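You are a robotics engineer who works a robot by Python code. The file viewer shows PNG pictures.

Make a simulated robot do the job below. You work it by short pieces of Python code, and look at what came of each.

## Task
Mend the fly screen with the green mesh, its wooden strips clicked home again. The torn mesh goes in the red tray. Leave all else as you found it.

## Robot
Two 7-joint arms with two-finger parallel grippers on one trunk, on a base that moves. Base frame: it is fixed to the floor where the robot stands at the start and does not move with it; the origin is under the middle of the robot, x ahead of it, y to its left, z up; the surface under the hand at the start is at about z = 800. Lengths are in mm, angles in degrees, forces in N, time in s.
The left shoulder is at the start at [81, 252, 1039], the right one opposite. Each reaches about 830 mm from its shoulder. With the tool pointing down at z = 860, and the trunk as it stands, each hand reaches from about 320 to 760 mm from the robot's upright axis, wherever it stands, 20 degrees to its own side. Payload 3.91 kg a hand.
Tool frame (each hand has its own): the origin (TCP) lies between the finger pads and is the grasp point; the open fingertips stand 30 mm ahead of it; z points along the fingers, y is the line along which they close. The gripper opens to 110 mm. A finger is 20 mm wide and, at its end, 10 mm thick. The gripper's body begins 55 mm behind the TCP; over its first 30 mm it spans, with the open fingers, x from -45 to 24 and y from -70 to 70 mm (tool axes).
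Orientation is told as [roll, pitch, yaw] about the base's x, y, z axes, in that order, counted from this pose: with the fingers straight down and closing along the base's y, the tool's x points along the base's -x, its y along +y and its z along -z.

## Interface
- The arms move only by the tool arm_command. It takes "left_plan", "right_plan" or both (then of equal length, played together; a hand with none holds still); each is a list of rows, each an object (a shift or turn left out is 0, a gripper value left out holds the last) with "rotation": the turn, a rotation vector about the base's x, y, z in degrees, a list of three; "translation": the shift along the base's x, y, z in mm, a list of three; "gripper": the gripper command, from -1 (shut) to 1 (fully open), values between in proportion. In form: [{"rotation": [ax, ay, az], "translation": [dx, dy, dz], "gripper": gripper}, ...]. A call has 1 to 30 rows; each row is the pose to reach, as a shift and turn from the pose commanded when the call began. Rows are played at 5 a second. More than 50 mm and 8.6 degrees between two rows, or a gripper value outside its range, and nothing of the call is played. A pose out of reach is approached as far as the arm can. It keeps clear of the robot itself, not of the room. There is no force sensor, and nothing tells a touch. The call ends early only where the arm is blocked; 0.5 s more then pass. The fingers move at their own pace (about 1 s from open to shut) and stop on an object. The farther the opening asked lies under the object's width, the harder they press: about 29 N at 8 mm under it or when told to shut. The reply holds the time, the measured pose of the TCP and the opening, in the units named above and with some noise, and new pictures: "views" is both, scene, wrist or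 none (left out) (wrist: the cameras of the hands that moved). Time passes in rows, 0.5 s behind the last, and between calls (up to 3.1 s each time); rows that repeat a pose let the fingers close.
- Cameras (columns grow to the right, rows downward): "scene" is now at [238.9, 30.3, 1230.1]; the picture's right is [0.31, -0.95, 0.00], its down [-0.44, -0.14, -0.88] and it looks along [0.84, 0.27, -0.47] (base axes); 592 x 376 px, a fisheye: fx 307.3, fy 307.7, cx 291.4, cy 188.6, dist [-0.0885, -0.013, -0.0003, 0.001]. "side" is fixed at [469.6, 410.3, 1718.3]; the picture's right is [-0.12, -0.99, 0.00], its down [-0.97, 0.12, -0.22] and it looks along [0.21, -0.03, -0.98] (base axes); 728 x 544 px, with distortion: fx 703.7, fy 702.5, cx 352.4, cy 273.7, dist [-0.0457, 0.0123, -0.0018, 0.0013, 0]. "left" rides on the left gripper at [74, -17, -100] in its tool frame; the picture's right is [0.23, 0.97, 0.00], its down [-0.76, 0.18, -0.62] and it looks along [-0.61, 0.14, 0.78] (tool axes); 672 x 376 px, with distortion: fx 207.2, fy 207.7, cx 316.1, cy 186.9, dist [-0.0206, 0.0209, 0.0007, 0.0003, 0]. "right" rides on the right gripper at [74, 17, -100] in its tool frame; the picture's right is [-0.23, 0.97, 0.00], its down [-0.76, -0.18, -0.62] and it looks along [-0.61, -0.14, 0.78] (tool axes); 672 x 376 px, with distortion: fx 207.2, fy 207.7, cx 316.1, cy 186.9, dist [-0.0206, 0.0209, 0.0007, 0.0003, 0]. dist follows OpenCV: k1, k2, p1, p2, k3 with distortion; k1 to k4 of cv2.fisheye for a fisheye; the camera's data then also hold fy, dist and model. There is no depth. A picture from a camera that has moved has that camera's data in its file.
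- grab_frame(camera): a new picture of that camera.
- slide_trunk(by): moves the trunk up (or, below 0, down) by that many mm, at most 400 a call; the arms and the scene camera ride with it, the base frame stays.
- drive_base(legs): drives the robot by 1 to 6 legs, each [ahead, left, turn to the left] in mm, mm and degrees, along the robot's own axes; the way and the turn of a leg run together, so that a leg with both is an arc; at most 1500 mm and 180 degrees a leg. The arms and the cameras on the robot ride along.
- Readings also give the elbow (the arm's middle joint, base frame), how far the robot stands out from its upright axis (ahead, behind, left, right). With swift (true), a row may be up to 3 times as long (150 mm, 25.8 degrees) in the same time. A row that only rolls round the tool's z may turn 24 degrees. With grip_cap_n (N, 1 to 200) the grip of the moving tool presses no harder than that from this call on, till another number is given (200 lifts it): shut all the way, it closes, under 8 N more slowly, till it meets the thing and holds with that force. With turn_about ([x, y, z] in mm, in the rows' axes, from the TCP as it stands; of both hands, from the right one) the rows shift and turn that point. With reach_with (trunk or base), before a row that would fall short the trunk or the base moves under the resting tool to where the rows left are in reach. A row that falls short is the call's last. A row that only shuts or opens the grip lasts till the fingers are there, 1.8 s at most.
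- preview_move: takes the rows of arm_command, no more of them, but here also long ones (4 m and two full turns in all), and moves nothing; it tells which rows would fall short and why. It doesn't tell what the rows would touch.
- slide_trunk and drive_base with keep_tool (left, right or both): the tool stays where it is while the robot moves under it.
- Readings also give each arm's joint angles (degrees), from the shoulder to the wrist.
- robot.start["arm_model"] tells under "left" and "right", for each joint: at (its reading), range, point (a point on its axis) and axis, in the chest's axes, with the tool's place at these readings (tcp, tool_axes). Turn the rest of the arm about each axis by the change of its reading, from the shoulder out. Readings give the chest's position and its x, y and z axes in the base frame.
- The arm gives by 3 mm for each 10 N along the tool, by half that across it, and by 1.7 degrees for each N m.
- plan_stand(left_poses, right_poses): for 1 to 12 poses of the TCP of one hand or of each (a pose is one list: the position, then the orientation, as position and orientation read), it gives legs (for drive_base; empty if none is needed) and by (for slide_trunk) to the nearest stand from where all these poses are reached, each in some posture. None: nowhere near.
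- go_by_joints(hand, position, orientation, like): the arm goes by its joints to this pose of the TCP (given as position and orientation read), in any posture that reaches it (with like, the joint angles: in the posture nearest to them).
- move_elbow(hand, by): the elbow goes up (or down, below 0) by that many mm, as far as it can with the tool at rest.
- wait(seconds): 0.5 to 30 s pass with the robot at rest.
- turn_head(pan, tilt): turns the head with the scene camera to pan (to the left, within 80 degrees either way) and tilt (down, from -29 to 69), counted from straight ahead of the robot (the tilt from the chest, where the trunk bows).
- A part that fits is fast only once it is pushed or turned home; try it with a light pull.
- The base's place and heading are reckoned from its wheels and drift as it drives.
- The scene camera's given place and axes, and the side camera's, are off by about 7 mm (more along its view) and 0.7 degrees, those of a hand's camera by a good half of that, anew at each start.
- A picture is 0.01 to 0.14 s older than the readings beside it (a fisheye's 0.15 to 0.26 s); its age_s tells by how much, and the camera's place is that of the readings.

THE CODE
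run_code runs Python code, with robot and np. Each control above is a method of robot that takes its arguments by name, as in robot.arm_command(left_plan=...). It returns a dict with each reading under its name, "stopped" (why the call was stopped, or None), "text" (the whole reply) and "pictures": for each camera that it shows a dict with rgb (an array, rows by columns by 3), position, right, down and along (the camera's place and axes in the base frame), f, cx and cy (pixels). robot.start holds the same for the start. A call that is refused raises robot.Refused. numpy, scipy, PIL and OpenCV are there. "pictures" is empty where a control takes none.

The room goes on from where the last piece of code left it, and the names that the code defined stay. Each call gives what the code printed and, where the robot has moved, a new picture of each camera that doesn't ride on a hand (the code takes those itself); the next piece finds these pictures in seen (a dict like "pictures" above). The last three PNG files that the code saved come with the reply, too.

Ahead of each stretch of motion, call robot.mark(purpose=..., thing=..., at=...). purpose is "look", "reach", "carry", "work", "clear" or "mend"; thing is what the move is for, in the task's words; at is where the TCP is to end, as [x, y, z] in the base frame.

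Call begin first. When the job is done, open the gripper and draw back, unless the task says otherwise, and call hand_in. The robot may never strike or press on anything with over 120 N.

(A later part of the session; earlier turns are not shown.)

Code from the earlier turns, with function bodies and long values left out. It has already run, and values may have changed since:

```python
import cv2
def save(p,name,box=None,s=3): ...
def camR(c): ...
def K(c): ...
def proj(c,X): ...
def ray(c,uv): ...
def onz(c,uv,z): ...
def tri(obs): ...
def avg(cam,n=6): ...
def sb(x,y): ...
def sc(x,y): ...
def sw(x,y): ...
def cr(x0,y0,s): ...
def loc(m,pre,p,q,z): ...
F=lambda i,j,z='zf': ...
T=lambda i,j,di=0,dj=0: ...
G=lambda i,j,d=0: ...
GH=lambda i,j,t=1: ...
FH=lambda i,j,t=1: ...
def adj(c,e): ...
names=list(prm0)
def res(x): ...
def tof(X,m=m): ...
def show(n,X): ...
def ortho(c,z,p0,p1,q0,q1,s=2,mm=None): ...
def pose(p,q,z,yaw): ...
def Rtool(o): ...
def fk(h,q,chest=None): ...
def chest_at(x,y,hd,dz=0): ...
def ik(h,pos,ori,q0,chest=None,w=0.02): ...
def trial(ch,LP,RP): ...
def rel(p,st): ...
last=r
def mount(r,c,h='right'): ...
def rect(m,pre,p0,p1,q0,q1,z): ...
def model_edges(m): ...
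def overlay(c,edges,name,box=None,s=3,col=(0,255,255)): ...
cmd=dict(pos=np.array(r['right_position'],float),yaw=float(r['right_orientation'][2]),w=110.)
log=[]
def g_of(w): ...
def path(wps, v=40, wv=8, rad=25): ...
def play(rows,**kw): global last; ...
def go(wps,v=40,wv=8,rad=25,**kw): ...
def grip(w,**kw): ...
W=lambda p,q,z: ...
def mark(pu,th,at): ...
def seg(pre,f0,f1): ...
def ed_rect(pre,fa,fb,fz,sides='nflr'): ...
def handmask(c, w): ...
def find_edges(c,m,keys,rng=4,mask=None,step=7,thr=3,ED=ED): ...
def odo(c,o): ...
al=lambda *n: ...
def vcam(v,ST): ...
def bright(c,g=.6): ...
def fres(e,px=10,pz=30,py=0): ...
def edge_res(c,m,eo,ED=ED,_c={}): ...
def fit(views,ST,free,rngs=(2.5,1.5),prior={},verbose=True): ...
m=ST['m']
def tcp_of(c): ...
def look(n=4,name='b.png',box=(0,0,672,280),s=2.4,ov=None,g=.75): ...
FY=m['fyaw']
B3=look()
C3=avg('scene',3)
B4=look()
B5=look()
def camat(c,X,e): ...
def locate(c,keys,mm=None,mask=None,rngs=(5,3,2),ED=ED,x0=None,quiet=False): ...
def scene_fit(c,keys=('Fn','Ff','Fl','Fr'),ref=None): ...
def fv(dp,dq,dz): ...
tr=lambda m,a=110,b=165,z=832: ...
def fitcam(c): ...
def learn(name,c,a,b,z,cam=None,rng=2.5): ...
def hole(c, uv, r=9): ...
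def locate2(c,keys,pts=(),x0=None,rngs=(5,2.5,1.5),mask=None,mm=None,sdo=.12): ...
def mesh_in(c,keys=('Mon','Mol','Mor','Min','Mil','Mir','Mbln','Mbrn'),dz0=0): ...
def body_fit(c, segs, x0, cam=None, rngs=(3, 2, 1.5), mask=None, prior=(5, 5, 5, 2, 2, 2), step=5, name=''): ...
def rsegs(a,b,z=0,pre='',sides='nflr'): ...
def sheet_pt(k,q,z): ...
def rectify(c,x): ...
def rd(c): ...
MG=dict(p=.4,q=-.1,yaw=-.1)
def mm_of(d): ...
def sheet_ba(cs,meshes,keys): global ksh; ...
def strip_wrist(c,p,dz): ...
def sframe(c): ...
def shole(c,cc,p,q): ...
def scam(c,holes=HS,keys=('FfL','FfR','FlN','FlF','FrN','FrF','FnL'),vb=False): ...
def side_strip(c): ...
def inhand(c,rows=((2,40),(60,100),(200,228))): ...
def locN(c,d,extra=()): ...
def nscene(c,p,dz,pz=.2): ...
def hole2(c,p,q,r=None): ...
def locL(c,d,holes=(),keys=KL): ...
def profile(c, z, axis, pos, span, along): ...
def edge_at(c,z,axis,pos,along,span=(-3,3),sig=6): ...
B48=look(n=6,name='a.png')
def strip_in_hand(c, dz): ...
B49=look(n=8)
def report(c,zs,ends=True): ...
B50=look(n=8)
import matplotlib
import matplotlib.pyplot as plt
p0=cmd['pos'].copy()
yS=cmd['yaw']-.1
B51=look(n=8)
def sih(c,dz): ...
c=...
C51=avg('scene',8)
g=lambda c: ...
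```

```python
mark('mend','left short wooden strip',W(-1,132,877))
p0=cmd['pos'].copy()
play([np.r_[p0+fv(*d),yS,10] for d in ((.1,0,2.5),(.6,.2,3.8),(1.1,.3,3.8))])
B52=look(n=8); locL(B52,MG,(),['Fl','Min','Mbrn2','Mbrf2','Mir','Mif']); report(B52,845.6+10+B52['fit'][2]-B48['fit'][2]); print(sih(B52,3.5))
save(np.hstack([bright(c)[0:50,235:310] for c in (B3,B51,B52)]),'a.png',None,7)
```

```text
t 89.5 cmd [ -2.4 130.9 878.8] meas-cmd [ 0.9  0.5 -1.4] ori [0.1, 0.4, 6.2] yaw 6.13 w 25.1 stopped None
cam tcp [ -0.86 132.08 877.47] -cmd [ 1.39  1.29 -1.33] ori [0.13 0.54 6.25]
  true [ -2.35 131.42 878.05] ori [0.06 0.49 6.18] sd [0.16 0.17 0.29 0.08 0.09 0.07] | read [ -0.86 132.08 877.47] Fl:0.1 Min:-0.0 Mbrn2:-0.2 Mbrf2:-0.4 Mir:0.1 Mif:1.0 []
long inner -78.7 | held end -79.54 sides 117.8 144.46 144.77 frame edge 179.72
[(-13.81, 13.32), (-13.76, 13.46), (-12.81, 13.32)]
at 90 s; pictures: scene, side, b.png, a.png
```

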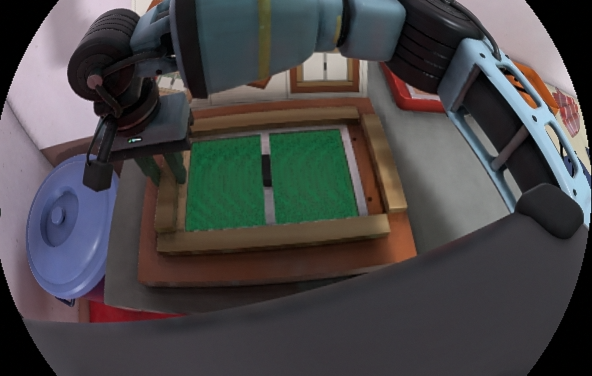

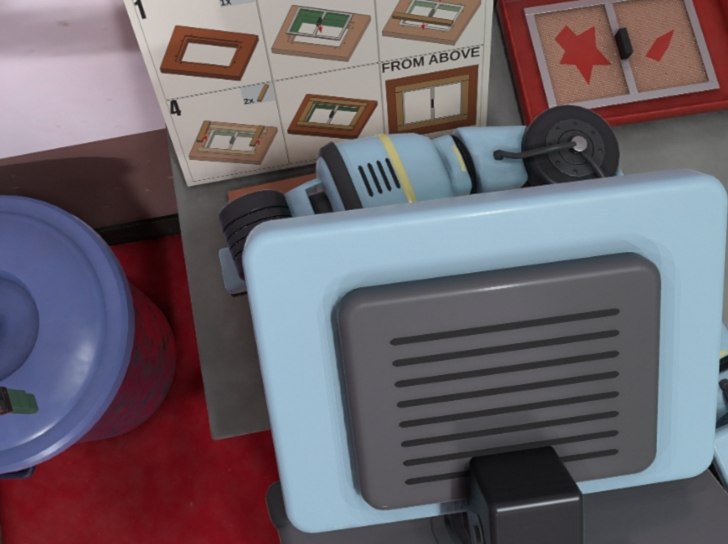

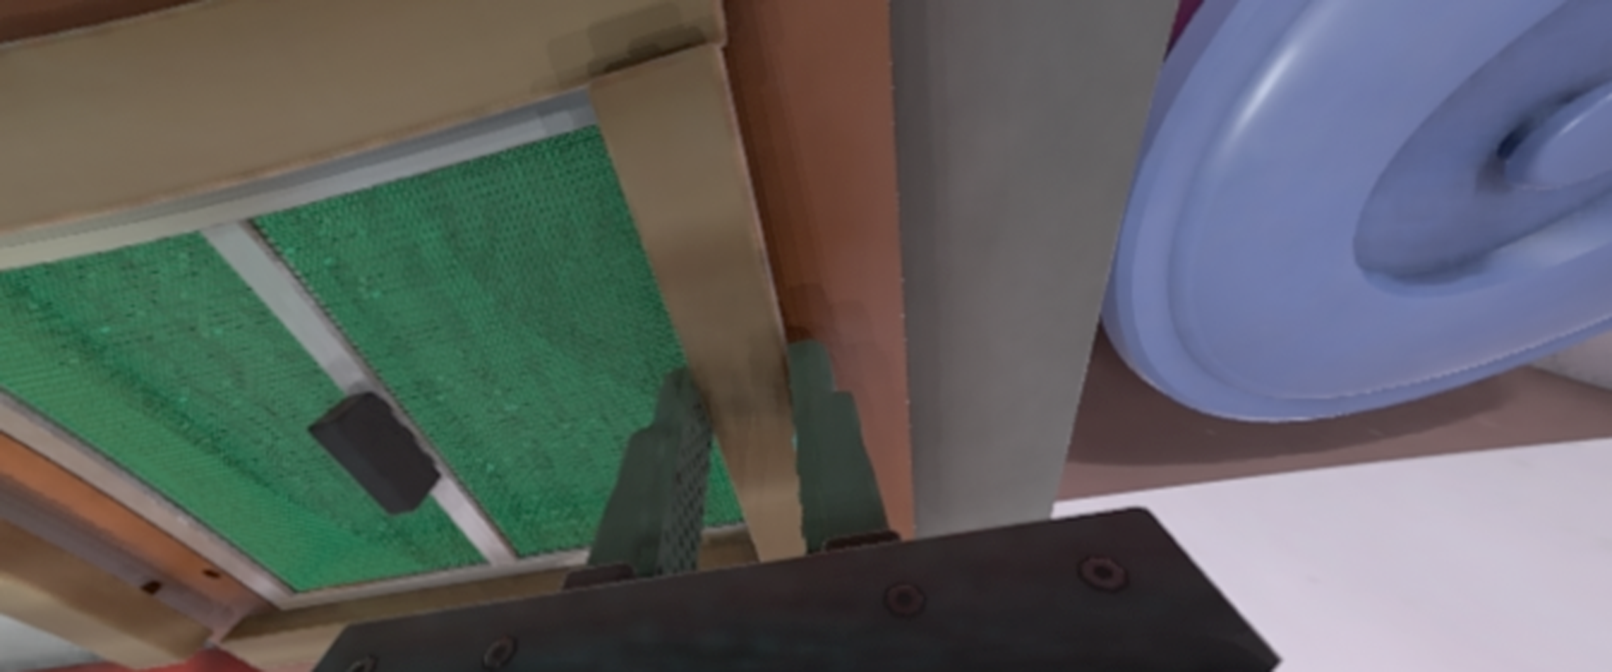

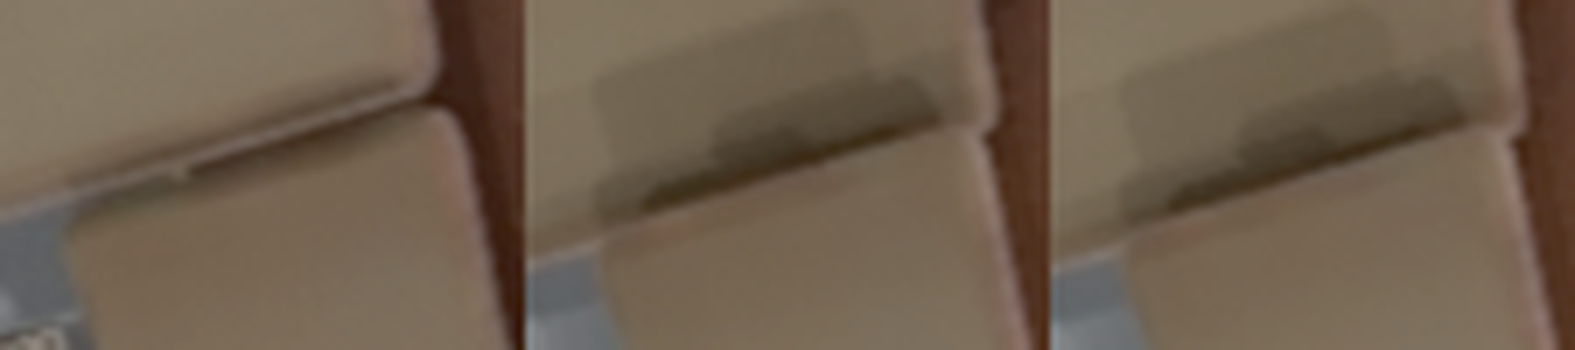

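```python
import inspect
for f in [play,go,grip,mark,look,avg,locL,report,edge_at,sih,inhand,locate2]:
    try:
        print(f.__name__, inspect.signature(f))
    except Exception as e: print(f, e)
print(cmd, tof(cmd[:3]), yS, FY)
c=look(6,'B53')
print(c.keys())
```

```text
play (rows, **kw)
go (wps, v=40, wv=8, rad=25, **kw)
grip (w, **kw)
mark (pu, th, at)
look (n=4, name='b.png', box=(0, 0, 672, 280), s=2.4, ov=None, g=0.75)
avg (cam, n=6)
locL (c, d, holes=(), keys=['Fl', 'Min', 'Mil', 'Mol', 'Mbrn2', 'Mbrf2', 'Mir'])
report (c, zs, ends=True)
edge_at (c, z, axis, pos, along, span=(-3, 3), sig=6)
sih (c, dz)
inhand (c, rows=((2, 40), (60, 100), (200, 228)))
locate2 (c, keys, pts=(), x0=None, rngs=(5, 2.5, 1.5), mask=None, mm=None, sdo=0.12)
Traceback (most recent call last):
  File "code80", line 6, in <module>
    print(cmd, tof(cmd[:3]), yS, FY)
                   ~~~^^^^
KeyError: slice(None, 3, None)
at 90 s; pictures: none, as the robot has not moved
```

```python
print(cmd, yS, FY)
print({k:v for k,v in last.items() if k not in('pictures','text')})
c=look(6,'B53.png')
print(c.keys())
import dis
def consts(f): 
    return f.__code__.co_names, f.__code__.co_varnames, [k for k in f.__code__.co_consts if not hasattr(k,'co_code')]
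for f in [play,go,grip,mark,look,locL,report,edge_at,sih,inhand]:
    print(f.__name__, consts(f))
```

```text
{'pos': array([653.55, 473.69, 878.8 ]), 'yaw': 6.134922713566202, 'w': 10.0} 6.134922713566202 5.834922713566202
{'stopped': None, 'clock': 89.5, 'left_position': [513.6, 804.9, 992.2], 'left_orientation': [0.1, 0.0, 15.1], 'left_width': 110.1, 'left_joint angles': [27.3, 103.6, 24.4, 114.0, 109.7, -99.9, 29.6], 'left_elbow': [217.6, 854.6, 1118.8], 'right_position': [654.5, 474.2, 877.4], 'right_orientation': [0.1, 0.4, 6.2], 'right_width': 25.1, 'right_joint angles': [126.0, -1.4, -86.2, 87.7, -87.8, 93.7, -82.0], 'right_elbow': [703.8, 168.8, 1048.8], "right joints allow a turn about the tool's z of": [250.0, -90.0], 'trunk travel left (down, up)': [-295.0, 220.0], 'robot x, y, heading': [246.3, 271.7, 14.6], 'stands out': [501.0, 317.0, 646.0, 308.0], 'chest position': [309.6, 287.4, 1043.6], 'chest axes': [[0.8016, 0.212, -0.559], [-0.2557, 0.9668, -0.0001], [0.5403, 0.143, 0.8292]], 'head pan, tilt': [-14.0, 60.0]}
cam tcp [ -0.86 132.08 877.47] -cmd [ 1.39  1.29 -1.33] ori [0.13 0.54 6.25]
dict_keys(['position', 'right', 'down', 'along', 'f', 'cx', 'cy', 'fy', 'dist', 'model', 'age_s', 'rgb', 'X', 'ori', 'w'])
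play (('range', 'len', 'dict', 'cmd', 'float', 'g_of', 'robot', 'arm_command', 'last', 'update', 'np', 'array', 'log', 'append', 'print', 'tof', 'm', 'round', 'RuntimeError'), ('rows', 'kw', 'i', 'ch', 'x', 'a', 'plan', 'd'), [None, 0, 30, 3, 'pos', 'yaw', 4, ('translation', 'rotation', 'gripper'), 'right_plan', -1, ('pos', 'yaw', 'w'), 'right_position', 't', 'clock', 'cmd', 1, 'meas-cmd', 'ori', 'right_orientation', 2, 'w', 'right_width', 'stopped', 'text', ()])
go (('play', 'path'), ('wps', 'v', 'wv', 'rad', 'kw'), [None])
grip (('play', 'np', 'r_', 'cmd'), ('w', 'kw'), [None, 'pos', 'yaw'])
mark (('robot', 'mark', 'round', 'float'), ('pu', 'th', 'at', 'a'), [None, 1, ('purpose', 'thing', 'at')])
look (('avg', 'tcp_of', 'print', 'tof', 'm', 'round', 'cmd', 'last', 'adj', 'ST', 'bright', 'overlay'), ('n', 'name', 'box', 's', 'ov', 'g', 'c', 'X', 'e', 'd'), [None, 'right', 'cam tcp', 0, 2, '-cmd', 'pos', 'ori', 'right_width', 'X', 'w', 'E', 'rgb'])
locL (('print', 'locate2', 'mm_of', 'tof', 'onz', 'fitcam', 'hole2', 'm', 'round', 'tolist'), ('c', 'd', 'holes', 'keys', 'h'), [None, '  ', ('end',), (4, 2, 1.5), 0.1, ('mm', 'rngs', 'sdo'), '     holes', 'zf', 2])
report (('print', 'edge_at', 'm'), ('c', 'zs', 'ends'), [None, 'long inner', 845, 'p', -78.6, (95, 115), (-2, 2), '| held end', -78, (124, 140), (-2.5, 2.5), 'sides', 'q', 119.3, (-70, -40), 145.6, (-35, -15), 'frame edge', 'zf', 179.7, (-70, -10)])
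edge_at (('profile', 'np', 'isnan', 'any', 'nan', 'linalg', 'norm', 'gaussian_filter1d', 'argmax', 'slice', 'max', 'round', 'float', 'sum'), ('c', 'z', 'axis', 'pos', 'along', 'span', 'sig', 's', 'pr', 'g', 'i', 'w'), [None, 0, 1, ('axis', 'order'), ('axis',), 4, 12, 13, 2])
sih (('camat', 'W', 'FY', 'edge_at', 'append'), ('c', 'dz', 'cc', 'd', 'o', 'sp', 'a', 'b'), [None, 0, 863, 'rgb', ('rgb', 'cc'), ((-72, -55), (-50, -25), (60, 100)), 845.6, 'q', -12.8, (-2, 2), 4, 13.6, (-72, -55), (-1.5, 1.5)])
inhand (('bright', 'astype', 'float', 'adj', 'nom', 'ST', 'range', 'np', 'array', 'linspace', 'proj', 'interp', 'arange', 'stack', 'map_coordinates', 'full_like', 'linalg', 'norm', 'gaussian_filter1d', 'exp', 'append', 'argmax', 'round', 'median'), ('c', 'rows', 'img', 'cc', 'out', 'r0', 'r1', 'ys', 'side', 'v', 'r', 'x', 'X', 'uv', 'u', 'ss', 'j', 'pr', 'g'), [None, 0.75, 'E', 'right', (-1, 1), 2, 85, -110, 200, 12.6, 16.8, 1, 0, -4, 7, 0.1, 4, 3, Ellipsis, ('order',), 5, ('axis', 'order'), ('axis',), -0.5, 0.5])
at 90 s; pictures: B53.png
```

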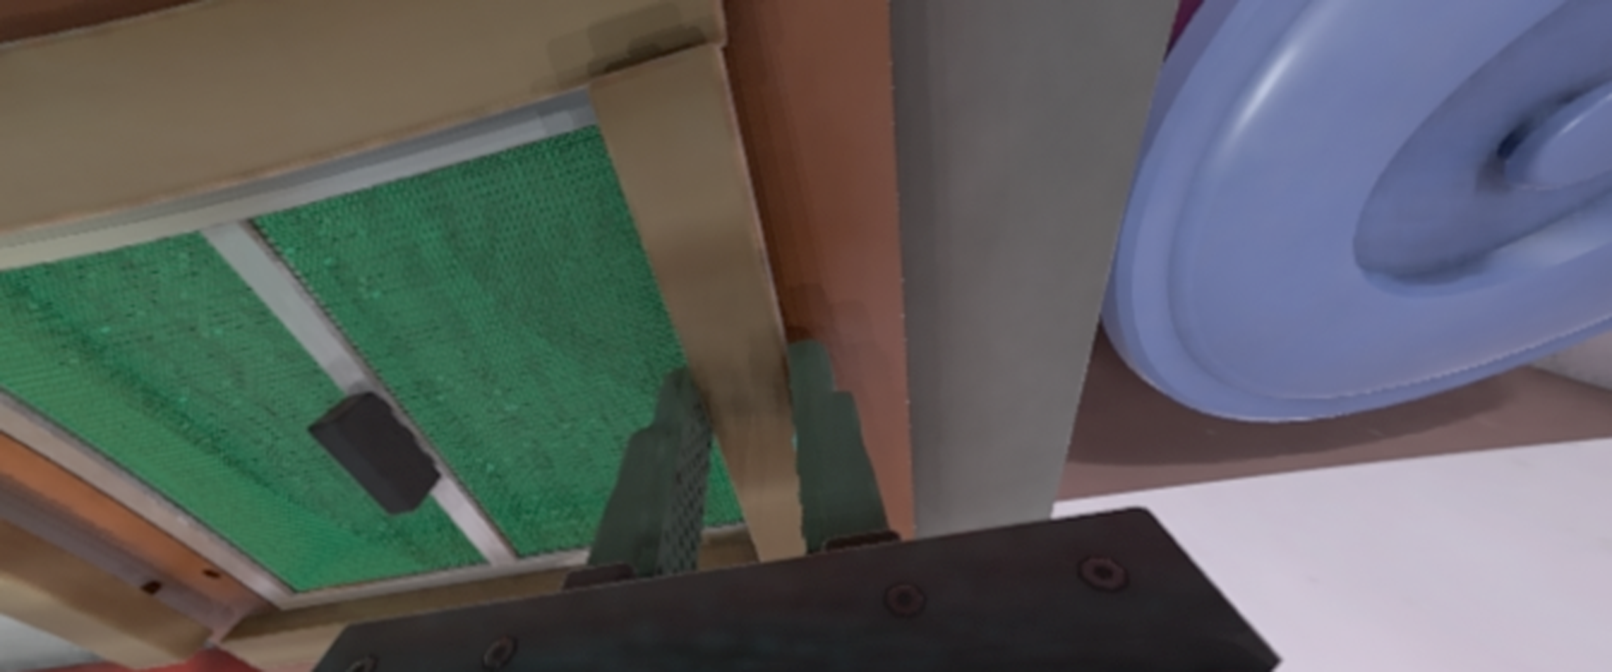

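```python
B53=c
KL=['Fl','Min','Mbrn2','Mbrf2','Mir','Mif']
r=locL(c,MG,(),KL)
print(r if not isinstance(r,dict) else r.keys())
report(c,849.0)
print(sih(c,3.5))
from PIL import Image
im=c['rgb']
a=np.clip((im[0:80,200:340].astype(float)/255)**0.7*255,0,255).astype(np.uint8)
Image.fromarray(a).resize((1400,800),Image.BICUBIC).save('z.png')
s=avg('scene',4)
Image.fromarray(np.clip(s['rgb'],0,255).astype(np.uint8)).resize((1480,940),Image.BICUBIC).save('s.png')
```

```text
true [ -2.35 131.42 878.05] ori [0.06 0.5  6.17] sd [0.17 0.17 0.29 0.08 0.09 0.07] | read [ -0.86 132.08 877.47] Fl:0.1 Min:-0.0 Mbrn2:-0.2 Mbrf2:-0.4 Mir:0.1 Mif:0.9 []
None
long inner -78.71 | held end -79.88 sides 120.22 144.16 144.37 frame edge 179.71
[(-13.82, 13.32), (-13.78, 13.46), (-12.8, 13.32)]
at 90 s; pictures: z.png, s.png
```

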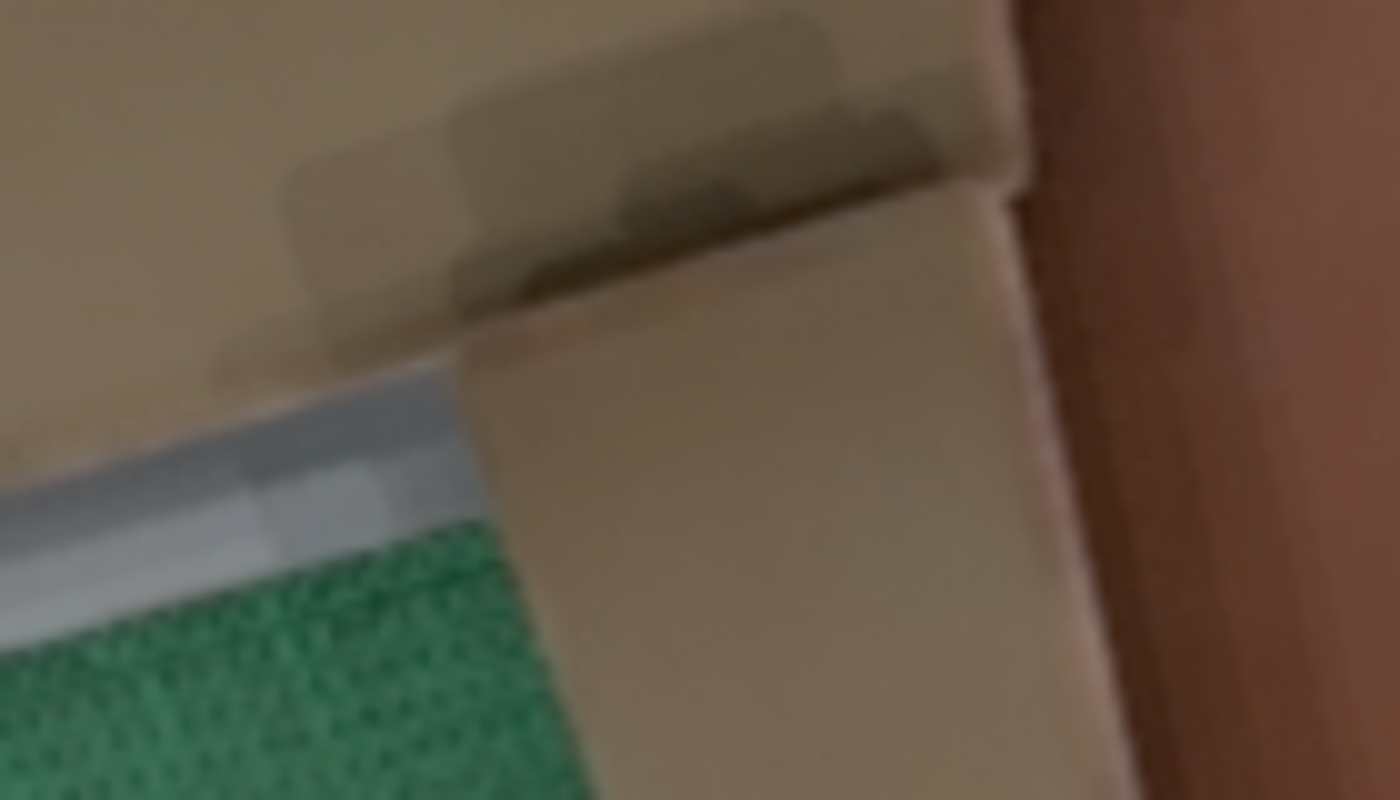

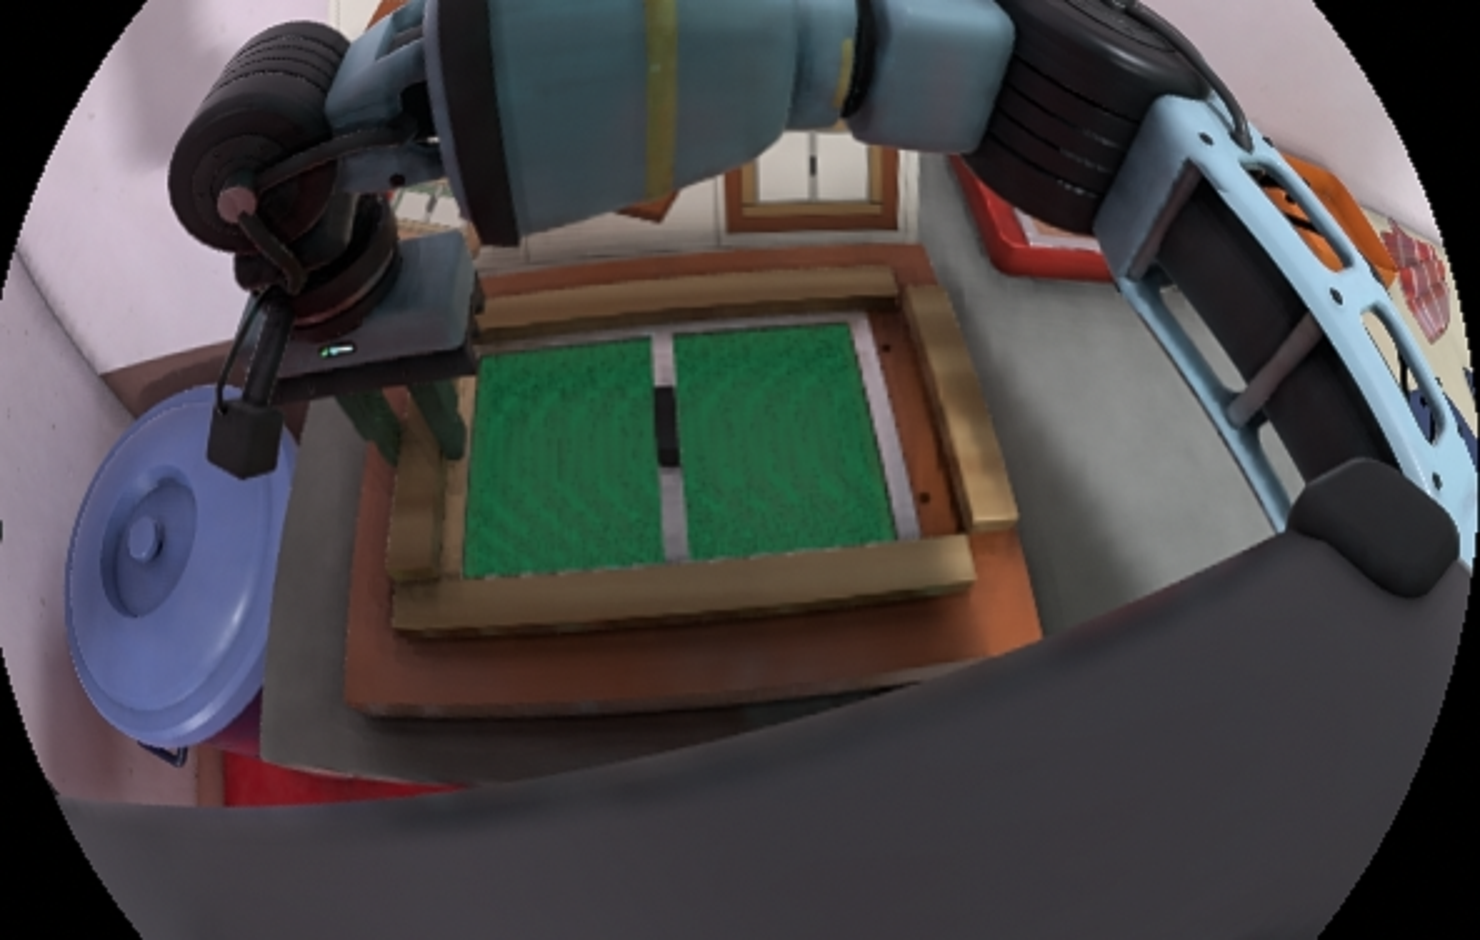

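```python
p0=tof(cmd['pos']); print(p0)
tgt=W(p0[0]+1.5,p0[1]+0.7,880.8)
mark('mend','left short wooden strip',tgt)
play([np.r_[W(p0[0]+0.3,p0[1]+0.2,880.8),yS-0.05,10],np.r_[tgt,yS-0.1,10]])
c=look(6,'B54.png'); B54=c
locL(c,MG,(),KL); report(c,861.0); print(sih(c,3.5))
def zoomend(c,name='z.png',box=(200,0,340,80)):
    im=c['rgb']
    a=np.clip((im[box[1]:box[3],box[0]:box[2]].astype(float)/255)**0.7*255,0,255).astype(np.uint8)
    Image.fromarray(a).resize(((box[2]-box[0])*10,(box[3]-box[1])*10),Image.BICUBIC).save(name)
zoomend(c)
```

```text
[[ -2.36 130.42 878.8 ]]
Traceback (most recent call last):
  File "code83", line 2, in <module>
    tgt=W(p0[0]+1.5,p0[1]+0.7,880.8)
                    ~~^^^
IndexError: index 1 is out of bounds for axis 0 with size 1
at 90 s; pictures: none, as the robot has not moved
```

```python
def F(X): return np.asarray(tof(X)).reshape(-1)[:3].copy()
def Wv(p,q,z): return np.asarray(W(p,q,z),float).reshape(-1)[:3]
p0=F(cmd['pos']); print(p0, Wv(*p0), cmd['pos'])
tgt=Wv(p0[0]+1.5,p0[1]+0.9,880.8)
mark('mend','left short wooden strip',tgt)
play([np.r_[Wv(p0[0]+0.3,p0[1]+0.2,880.8),yS-0.05,10],np.r_[tgt,yS-0.1,10]])
c=look(6,'B54.png'); B54=c
locL(c,MG,(),KL); report(c,861.0); print(sih(c,3.5))
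def zoomend(c,name='z.png',box=(200,0,340,80)):
    im=c['rgb']
    a=np.clip((im[box[1]:box[3],box[0]:box[2]].astype(float)/255)**0.7*255,0,255).astype(np.uint8)
    Image.fromarray(a).resize(((box[2]-box[0])*10,(box[3]-box[1])*10),Image.BICUBIC).save(name)
zoomend(c)
```

```text
[ -2.36 130.42 878.8 ] [653.63 473.17 878.8 ] [653.55 473.69 878.8 ]
t 90.2 cmd [ -0.9 131.3 880.8] meas-cmd [ 2.5  0.2 -2.8] ori [-0.1, 0.3, 6.1] yaw 6.03 w 25.1 stopped None
cam tcp [  1.3  131.68 877.55] -cmd [ 2.11  0.58 -3.25] ori [-0.16  0.38  6.01]
  true [  0.37 131.34 878.82] ori [-0.2   0.35  6.03] sd [0.16 0.17 0.29 0.08 0.09 0.06] | read [  1.3  131.68 877.55] Fl:0.1 Min:-0.0 Mbrn2:-0.1 Mbrf2:-0.5 Mir:0.0 Mif:1.0 []
long inner -78.48 | held end -77.58 sides 118.12 144.62 144.85 frame edge 179.74
[(-13.8, 13.32), (-13.71, 13.45), (-12.8, 13.32)]
at 90 s; pictures: scene, side, B54.png, z.png
```

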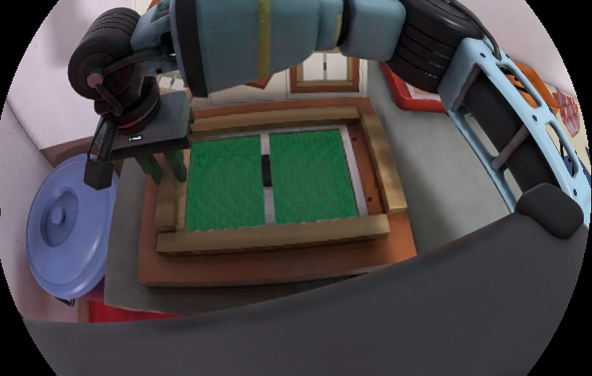

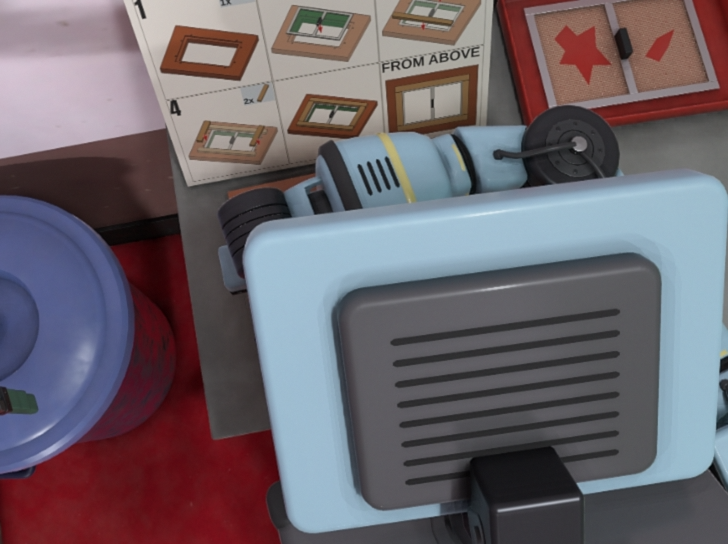

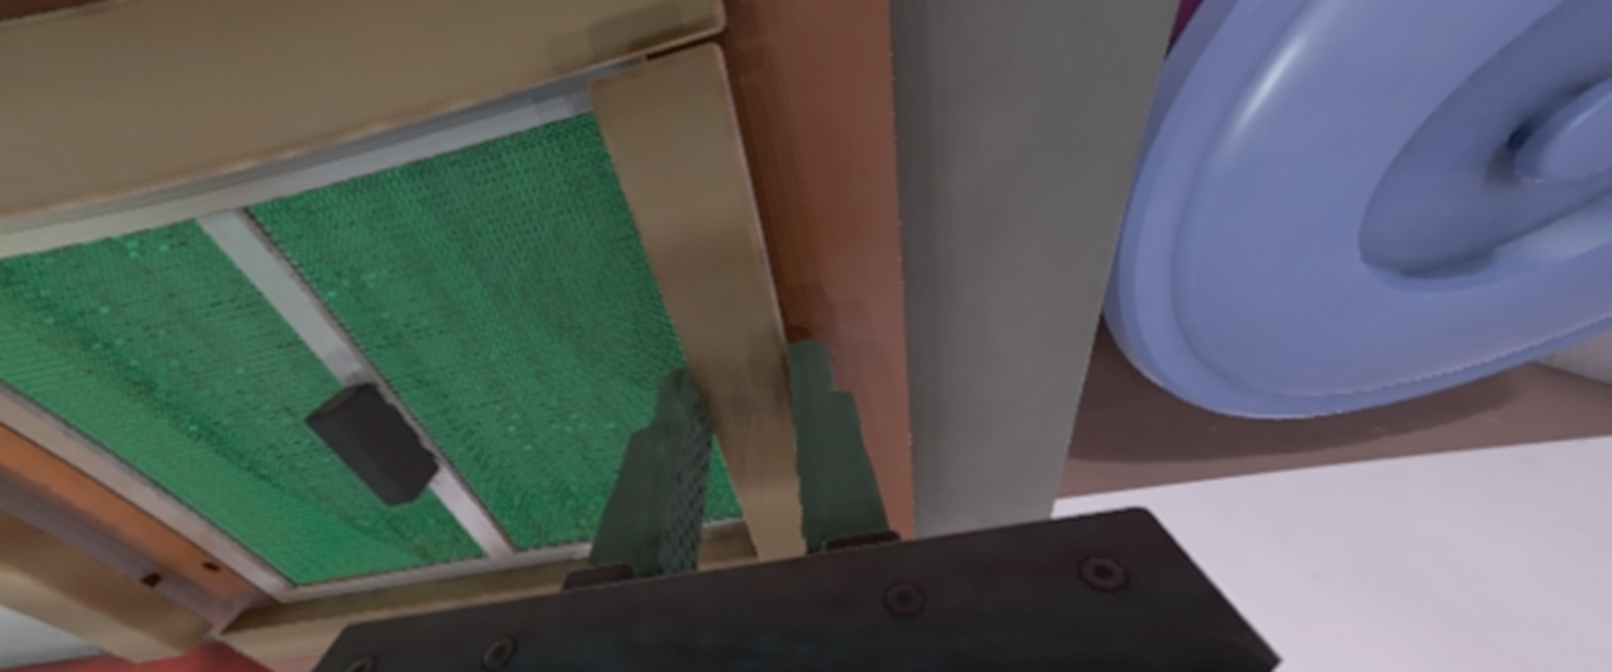

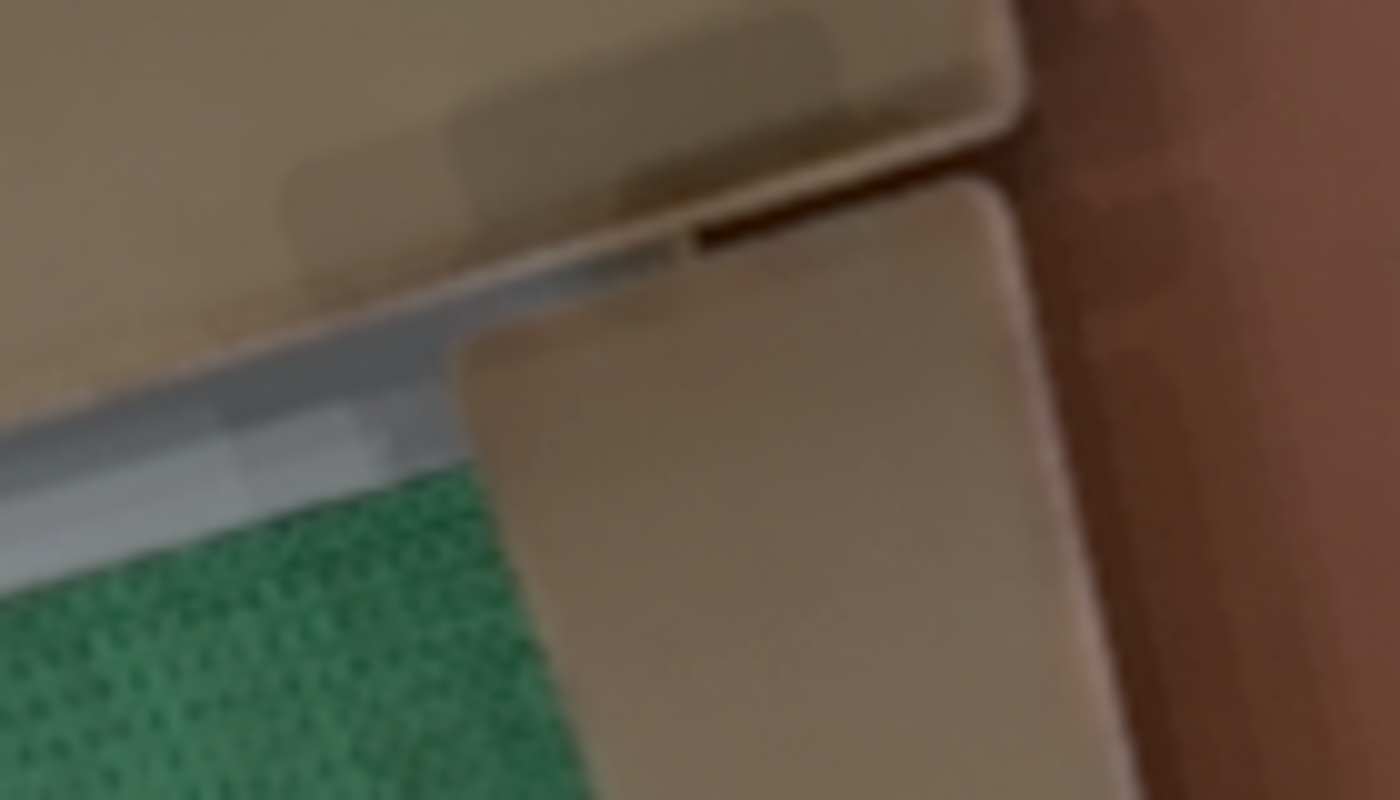

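```python
print(cmd['pos'], tof(cmd['pos']), Wv(*F(cmd['pos'])))
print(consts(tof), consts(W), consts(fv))
for X in [(0,0,0),(0,130,0),(100,0,0)]:
    print(X, Wv(*X), F(Wv(*X)))
print(log[-4:])
```

```text
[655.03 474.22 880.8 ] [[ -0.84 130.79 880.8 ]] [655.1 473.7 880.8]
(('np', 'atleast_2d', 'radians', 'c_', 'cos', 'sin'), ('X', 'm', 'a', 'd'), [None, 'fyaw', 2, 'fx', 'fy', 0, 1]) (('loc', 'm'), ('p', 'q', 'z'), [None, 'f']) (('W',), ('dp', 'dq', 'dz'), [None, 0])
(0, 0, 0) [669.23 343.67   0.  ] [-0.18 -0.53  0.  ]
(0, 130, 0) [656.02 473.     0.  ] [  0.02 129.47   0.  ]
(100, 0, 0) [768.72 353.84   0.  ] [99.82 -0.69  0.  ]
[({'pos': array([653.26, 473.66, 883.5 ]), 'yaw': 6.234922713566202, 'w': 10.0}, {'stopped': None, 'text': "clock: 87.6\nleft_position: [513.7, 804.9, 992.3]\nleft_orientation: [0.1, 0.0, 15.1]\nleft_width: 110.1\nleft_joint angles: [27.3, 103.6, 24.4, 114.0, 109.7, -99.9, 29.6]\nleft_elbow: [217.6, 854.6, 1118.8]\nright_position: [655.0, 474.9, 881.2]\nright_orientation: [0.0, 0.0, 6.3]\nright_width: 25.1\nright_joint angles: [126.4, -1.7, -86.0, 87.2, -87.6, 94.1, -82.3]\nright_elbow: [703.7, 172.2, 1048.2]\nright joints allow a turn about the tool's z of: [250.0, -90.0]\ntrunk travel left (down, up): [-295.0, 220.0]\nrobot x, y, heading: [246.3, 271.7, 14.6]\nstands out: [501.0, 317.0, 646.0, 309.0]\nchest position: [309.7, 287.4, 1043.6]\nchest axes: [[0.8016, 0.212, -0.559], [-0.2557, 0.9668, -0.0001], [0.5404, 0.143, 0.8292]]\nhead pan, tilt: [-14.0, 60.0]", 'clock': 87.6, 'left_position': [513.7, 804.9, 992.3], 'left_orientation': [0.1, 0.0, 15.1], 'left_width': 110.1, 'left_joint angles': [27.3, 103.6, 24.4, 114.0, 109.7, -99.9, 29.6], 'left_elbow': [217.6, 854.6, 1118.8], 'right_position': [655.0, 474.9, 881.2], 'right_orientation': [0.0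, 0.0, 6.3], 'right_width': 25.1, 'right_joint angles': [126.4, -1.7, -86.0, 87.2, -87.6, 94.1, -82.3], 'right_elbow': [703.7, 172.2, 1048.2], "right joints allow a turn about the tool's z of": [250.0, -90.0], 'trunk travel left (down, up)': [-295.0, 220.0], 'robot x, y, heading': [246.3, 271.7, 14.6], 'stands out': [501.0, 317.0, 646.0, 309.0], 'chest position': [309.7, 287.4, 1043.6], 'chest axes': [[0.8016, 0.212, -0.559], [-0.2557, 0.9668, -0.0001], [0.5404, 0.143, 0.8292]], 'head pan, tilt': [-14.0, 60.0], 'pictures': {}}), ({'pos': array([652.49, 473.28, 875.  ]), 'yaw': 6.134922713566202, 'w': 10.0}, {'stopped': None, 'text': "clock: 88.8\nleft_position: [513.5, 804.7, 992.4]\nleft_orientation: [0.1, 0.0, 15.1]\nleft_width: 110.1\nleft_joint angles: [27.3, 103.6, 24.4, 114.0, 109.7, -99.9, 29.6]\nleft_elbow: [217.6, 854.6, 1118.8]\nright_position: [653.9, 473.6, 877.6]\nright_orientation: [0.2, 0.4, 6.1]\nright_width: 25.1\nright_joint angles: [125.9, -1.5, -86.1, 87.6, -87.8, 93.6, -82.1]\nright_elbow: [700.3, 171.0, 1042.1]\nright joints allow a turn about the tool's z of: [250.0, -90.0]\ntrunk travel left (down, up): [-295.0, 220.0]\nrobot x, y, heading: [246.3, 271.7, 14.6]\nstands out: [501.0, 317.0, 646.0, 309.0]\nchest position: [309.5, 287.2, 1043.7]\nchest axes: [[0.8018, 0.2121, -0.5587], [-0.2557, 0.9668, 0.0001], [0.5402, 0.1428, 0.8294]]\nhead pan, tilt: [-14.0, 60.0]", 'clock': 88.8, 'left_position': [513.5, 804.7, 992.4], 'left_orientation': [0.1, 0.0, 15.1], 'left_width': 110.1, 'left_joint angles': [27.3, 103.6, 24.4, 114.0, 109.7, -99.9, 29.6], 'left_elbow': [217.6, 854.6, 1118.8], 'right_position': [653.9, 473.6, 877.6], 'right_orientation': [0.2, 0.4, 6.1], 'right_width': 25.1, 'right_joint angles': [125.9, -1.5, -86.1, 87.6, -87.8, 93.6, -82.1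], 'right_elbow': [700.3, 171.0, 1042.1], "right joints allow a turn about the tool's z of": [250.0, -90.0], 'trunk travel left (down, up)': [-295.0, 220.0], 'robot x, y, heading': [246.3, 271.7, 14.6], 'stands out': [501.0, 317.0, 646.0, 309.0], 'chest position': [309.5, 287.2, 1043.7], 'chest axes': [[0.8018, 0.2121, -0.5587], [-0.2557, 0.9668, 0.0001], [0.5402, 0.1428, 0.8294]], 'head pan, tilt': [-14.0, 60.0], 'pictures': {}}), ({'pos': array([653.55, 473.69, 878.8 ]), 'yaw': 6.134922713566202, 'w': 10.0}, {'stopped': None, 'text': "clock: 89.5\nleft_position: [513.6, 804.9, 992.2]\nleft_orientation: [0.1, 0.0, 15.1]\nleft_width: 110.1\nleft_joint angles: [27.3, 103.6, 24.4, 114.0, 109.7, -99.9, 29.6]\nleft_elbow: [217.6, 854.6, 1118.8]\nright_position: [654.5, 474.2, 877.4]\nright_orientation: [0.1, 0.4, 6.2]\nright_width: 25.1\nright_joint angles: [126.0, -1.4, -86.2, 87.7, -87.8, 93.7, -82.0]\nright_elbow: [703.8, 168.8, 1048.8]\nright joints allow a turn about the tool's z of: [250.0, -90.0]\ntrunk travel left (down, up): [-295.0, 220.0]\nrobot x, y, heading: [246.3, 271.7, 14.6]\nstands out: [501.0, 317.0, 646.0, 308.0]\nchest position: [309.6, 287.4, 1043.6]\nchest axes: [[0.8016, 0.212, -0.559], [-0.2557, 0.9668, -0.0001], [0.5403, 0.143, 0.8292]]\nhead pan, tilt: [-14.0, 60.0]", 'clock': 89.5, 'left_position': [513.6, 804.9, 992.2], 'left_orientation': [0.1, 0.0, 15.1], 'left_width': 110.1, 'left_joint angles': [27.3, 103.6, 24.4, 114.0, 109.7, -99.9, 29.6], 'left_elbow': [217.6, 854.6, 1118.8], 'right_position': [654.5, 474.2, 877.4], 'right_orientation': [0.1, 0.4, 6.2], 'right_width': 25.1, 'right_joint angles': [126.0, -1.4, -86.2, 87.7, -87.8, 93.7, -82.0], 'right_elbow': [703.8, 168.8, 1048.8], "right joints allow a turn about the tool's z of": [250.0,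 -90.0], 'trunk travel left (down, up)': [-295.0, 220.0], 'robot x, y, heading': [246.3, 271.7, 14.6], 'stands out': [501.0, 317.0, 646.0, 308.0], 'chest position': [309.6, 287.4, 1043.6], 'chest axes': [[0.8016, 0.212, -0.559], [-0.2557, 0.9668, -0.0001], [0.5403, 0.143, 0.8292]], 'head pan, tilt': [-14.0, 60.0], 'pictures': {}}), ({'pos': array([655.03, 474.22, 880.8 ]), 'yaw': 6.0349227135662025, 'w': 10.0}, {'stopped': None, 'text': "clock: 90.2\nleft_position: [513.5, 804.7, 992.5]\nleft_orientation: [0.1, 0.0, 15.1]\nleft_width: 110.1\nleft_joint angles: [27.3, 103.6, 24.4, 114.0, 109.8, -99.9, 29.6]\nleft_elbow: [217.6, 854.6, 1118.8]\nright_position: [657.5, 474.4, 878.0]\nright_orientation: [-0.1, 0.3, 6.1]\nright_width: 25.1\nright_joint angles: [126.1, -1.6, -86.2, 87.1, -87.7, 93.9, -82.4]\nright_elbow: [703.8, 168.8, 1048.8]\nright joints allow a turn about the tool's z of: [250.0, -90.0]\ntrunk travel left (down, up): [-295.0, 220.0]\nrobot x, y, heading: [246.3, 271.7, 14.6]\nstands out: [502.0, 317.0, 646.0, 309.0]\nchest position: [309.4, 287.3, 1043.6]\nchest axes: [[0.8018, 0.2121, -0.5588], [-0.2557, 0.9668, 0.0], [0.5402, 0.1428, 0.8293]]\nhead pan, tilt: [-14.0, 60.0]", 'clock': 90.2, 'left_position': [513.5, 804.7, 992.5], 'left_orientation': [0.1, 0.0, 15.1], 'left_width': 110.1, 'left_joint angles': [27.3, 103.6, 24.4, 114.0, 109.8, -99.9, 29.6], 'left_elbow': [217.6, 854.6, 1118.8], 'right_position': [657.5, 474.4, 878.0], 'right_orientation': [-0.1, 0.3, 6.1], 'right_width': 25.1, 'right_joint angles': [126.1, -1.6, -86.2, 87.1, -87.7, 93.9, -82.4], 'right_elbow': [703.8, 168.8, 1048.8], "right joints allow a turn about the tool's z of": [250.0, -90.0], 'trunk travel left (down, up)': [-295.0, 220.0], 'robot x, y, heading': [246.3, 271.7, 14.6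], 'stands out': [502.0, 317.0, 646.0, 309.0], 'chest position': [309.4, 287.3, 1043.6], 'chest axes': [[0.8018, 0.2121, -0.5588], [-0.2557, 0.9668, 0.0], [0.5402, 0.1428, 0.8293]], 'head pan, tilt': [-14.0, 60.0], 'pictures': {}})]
at 90 s; pictures: none, as the robot has not moved
```

```python
def F(X): return np.asarray(tof(X,m)).reshape(-1)[:3].copy()
print(F(cmd['pos']), Wv(*F(cmd['pos'])), cmd['pos'])
import types
used={}
for k,v in list(globals().items()):
    if isinstance(v,types.FunctionType):
        def names(co):
            s_=set(i.argval for i in dis.get_instructions(co) if i.opname=='LOAD_GLOBAL')
            for x in co.co_consts:
                if hasattr(x,'co_code'): s_|=names(x)
            return s_
        for n in names(v.__code__):
            if len(n)<=3: used.setdefault(n,[]).append(k)
print({k:v[:4] for k,v in used.items()})
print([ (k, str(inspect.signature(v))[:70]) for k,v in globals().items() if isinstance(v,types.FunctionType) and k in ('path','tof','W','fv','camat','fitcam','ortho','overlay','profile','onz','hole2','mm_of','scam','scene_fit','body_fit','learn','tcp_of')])
```

```text
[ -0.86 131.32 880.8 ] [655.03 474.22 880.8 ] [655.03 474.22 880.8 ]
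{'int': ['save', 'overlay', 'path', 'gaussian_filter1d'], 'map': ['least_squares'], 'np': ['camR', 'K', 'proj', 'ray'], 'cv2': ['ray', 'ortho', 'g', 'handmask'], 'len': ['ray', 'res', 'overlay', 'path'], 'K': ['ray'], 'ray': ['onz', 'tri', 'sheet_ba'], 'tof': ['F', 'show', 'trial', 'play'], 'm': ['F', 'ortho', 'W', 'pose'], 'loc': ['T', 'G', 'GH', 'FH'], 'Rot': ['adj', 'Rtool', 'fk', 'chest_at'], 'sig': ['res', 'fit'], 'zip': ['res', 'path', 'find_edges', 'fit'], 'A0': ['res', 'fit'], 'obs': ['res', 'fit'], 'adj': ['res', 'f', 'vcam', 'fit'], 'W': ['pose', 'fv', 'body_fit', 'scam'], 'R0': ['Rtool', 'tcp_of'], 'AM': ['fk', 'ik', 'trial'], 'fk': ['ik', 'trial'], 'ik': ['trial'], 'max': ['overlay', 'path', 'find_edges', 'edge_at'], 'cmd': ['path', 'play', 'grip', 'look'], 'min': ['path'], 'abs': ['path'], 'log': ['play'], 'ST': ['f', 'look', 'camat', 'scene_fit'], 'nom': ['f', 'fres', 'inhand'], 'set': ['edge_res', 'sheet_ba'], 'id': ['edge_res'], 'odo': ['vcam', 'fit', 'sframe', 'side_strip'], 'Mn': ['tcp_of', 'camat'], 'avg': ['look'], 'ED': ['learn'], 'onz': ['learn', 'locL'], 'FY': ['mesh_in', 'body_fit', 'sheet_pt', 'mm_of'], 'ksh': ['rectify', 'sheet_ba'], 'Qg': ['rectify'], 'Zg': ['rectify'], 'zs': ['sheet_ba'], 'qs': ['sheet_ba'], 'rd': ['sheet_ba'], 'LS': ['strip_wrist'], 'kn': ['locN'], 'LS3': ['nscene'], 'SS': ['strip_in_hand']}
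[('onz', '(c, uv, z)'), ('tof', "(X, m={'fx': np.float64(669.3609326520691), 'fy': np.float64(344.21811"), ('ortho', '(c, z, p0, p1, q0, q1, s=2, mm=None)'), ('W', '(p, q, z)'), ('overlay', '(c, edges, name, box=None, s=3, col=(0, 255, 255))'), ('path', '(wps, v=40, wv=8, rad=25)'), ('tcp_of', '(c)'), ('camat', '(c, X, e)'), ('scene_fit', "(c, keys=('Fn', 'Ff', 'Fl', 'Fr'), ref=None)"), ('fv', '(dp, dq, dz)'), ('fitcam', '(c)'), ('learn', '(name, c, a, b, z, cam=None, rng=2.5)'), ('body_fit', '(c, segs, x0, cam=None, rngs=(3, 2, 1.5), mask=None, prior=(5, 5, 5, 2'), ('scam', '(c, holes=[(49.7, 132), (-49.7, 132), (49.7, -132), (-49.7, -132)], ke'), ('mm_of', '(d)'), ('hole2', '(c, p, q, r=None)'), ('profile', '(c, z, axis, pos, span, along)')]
at 90 s; pictures: none, as the robot has not moved
```

```python
tgt=Wv(-0.9,132.3,875.0)
mark('carry','left short wooden strip',Wv(-0.9,132.3,868))
play([np.r_[Wv(-0.9,132.3,880.6),yS-0.1,10],np.r_[Wv(-0.9,132.3,879.0),yS-0.1,10],np.r_[Wv(-0.9,132.3,877.0),yS-0.1,10],np.r_[tgt,yS-0.1,10]])
c=look(6,'B55.png'); B55=c
locL(c,MG,(),KL); report(c,856.0); print(sih(c,3.5))
zoomend(c)
```

```text
t 91.4 cmd [ -0.9 132.3 875. ] meas-cmd [ 1.4  0.5 -0.7] ori [-0.1, -0.2, 6.0] yaw 6.03 w 25.1 stopped None
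cam tcp [  0.13 133.64 875.85] -cmd [0.89 1.44 0.85] ori [-0.05 -0.33  6.1 ]
  true [ -0.19 132.58 876.03] ori [-0.1  -0.36  6.08] sd [0.16 0.16 0.29 0.08 0.09 0.07] | read [  0.13 133.64 875.85] Fl:0.0 Min:0.0 Mbrn2:-0.1 Mbrf2:-0.7 Mir:0.0 Mif:0.8 []
long inner -78.66 | held end -78.11 sides 118.93 145.77 146.01 frame edge 179.7
[(-13.75, 13.32), (-13.74, 13.46), (-12.85, 13.32)]
at 91 s; pictures: scene, side, B55.png, z.png
```

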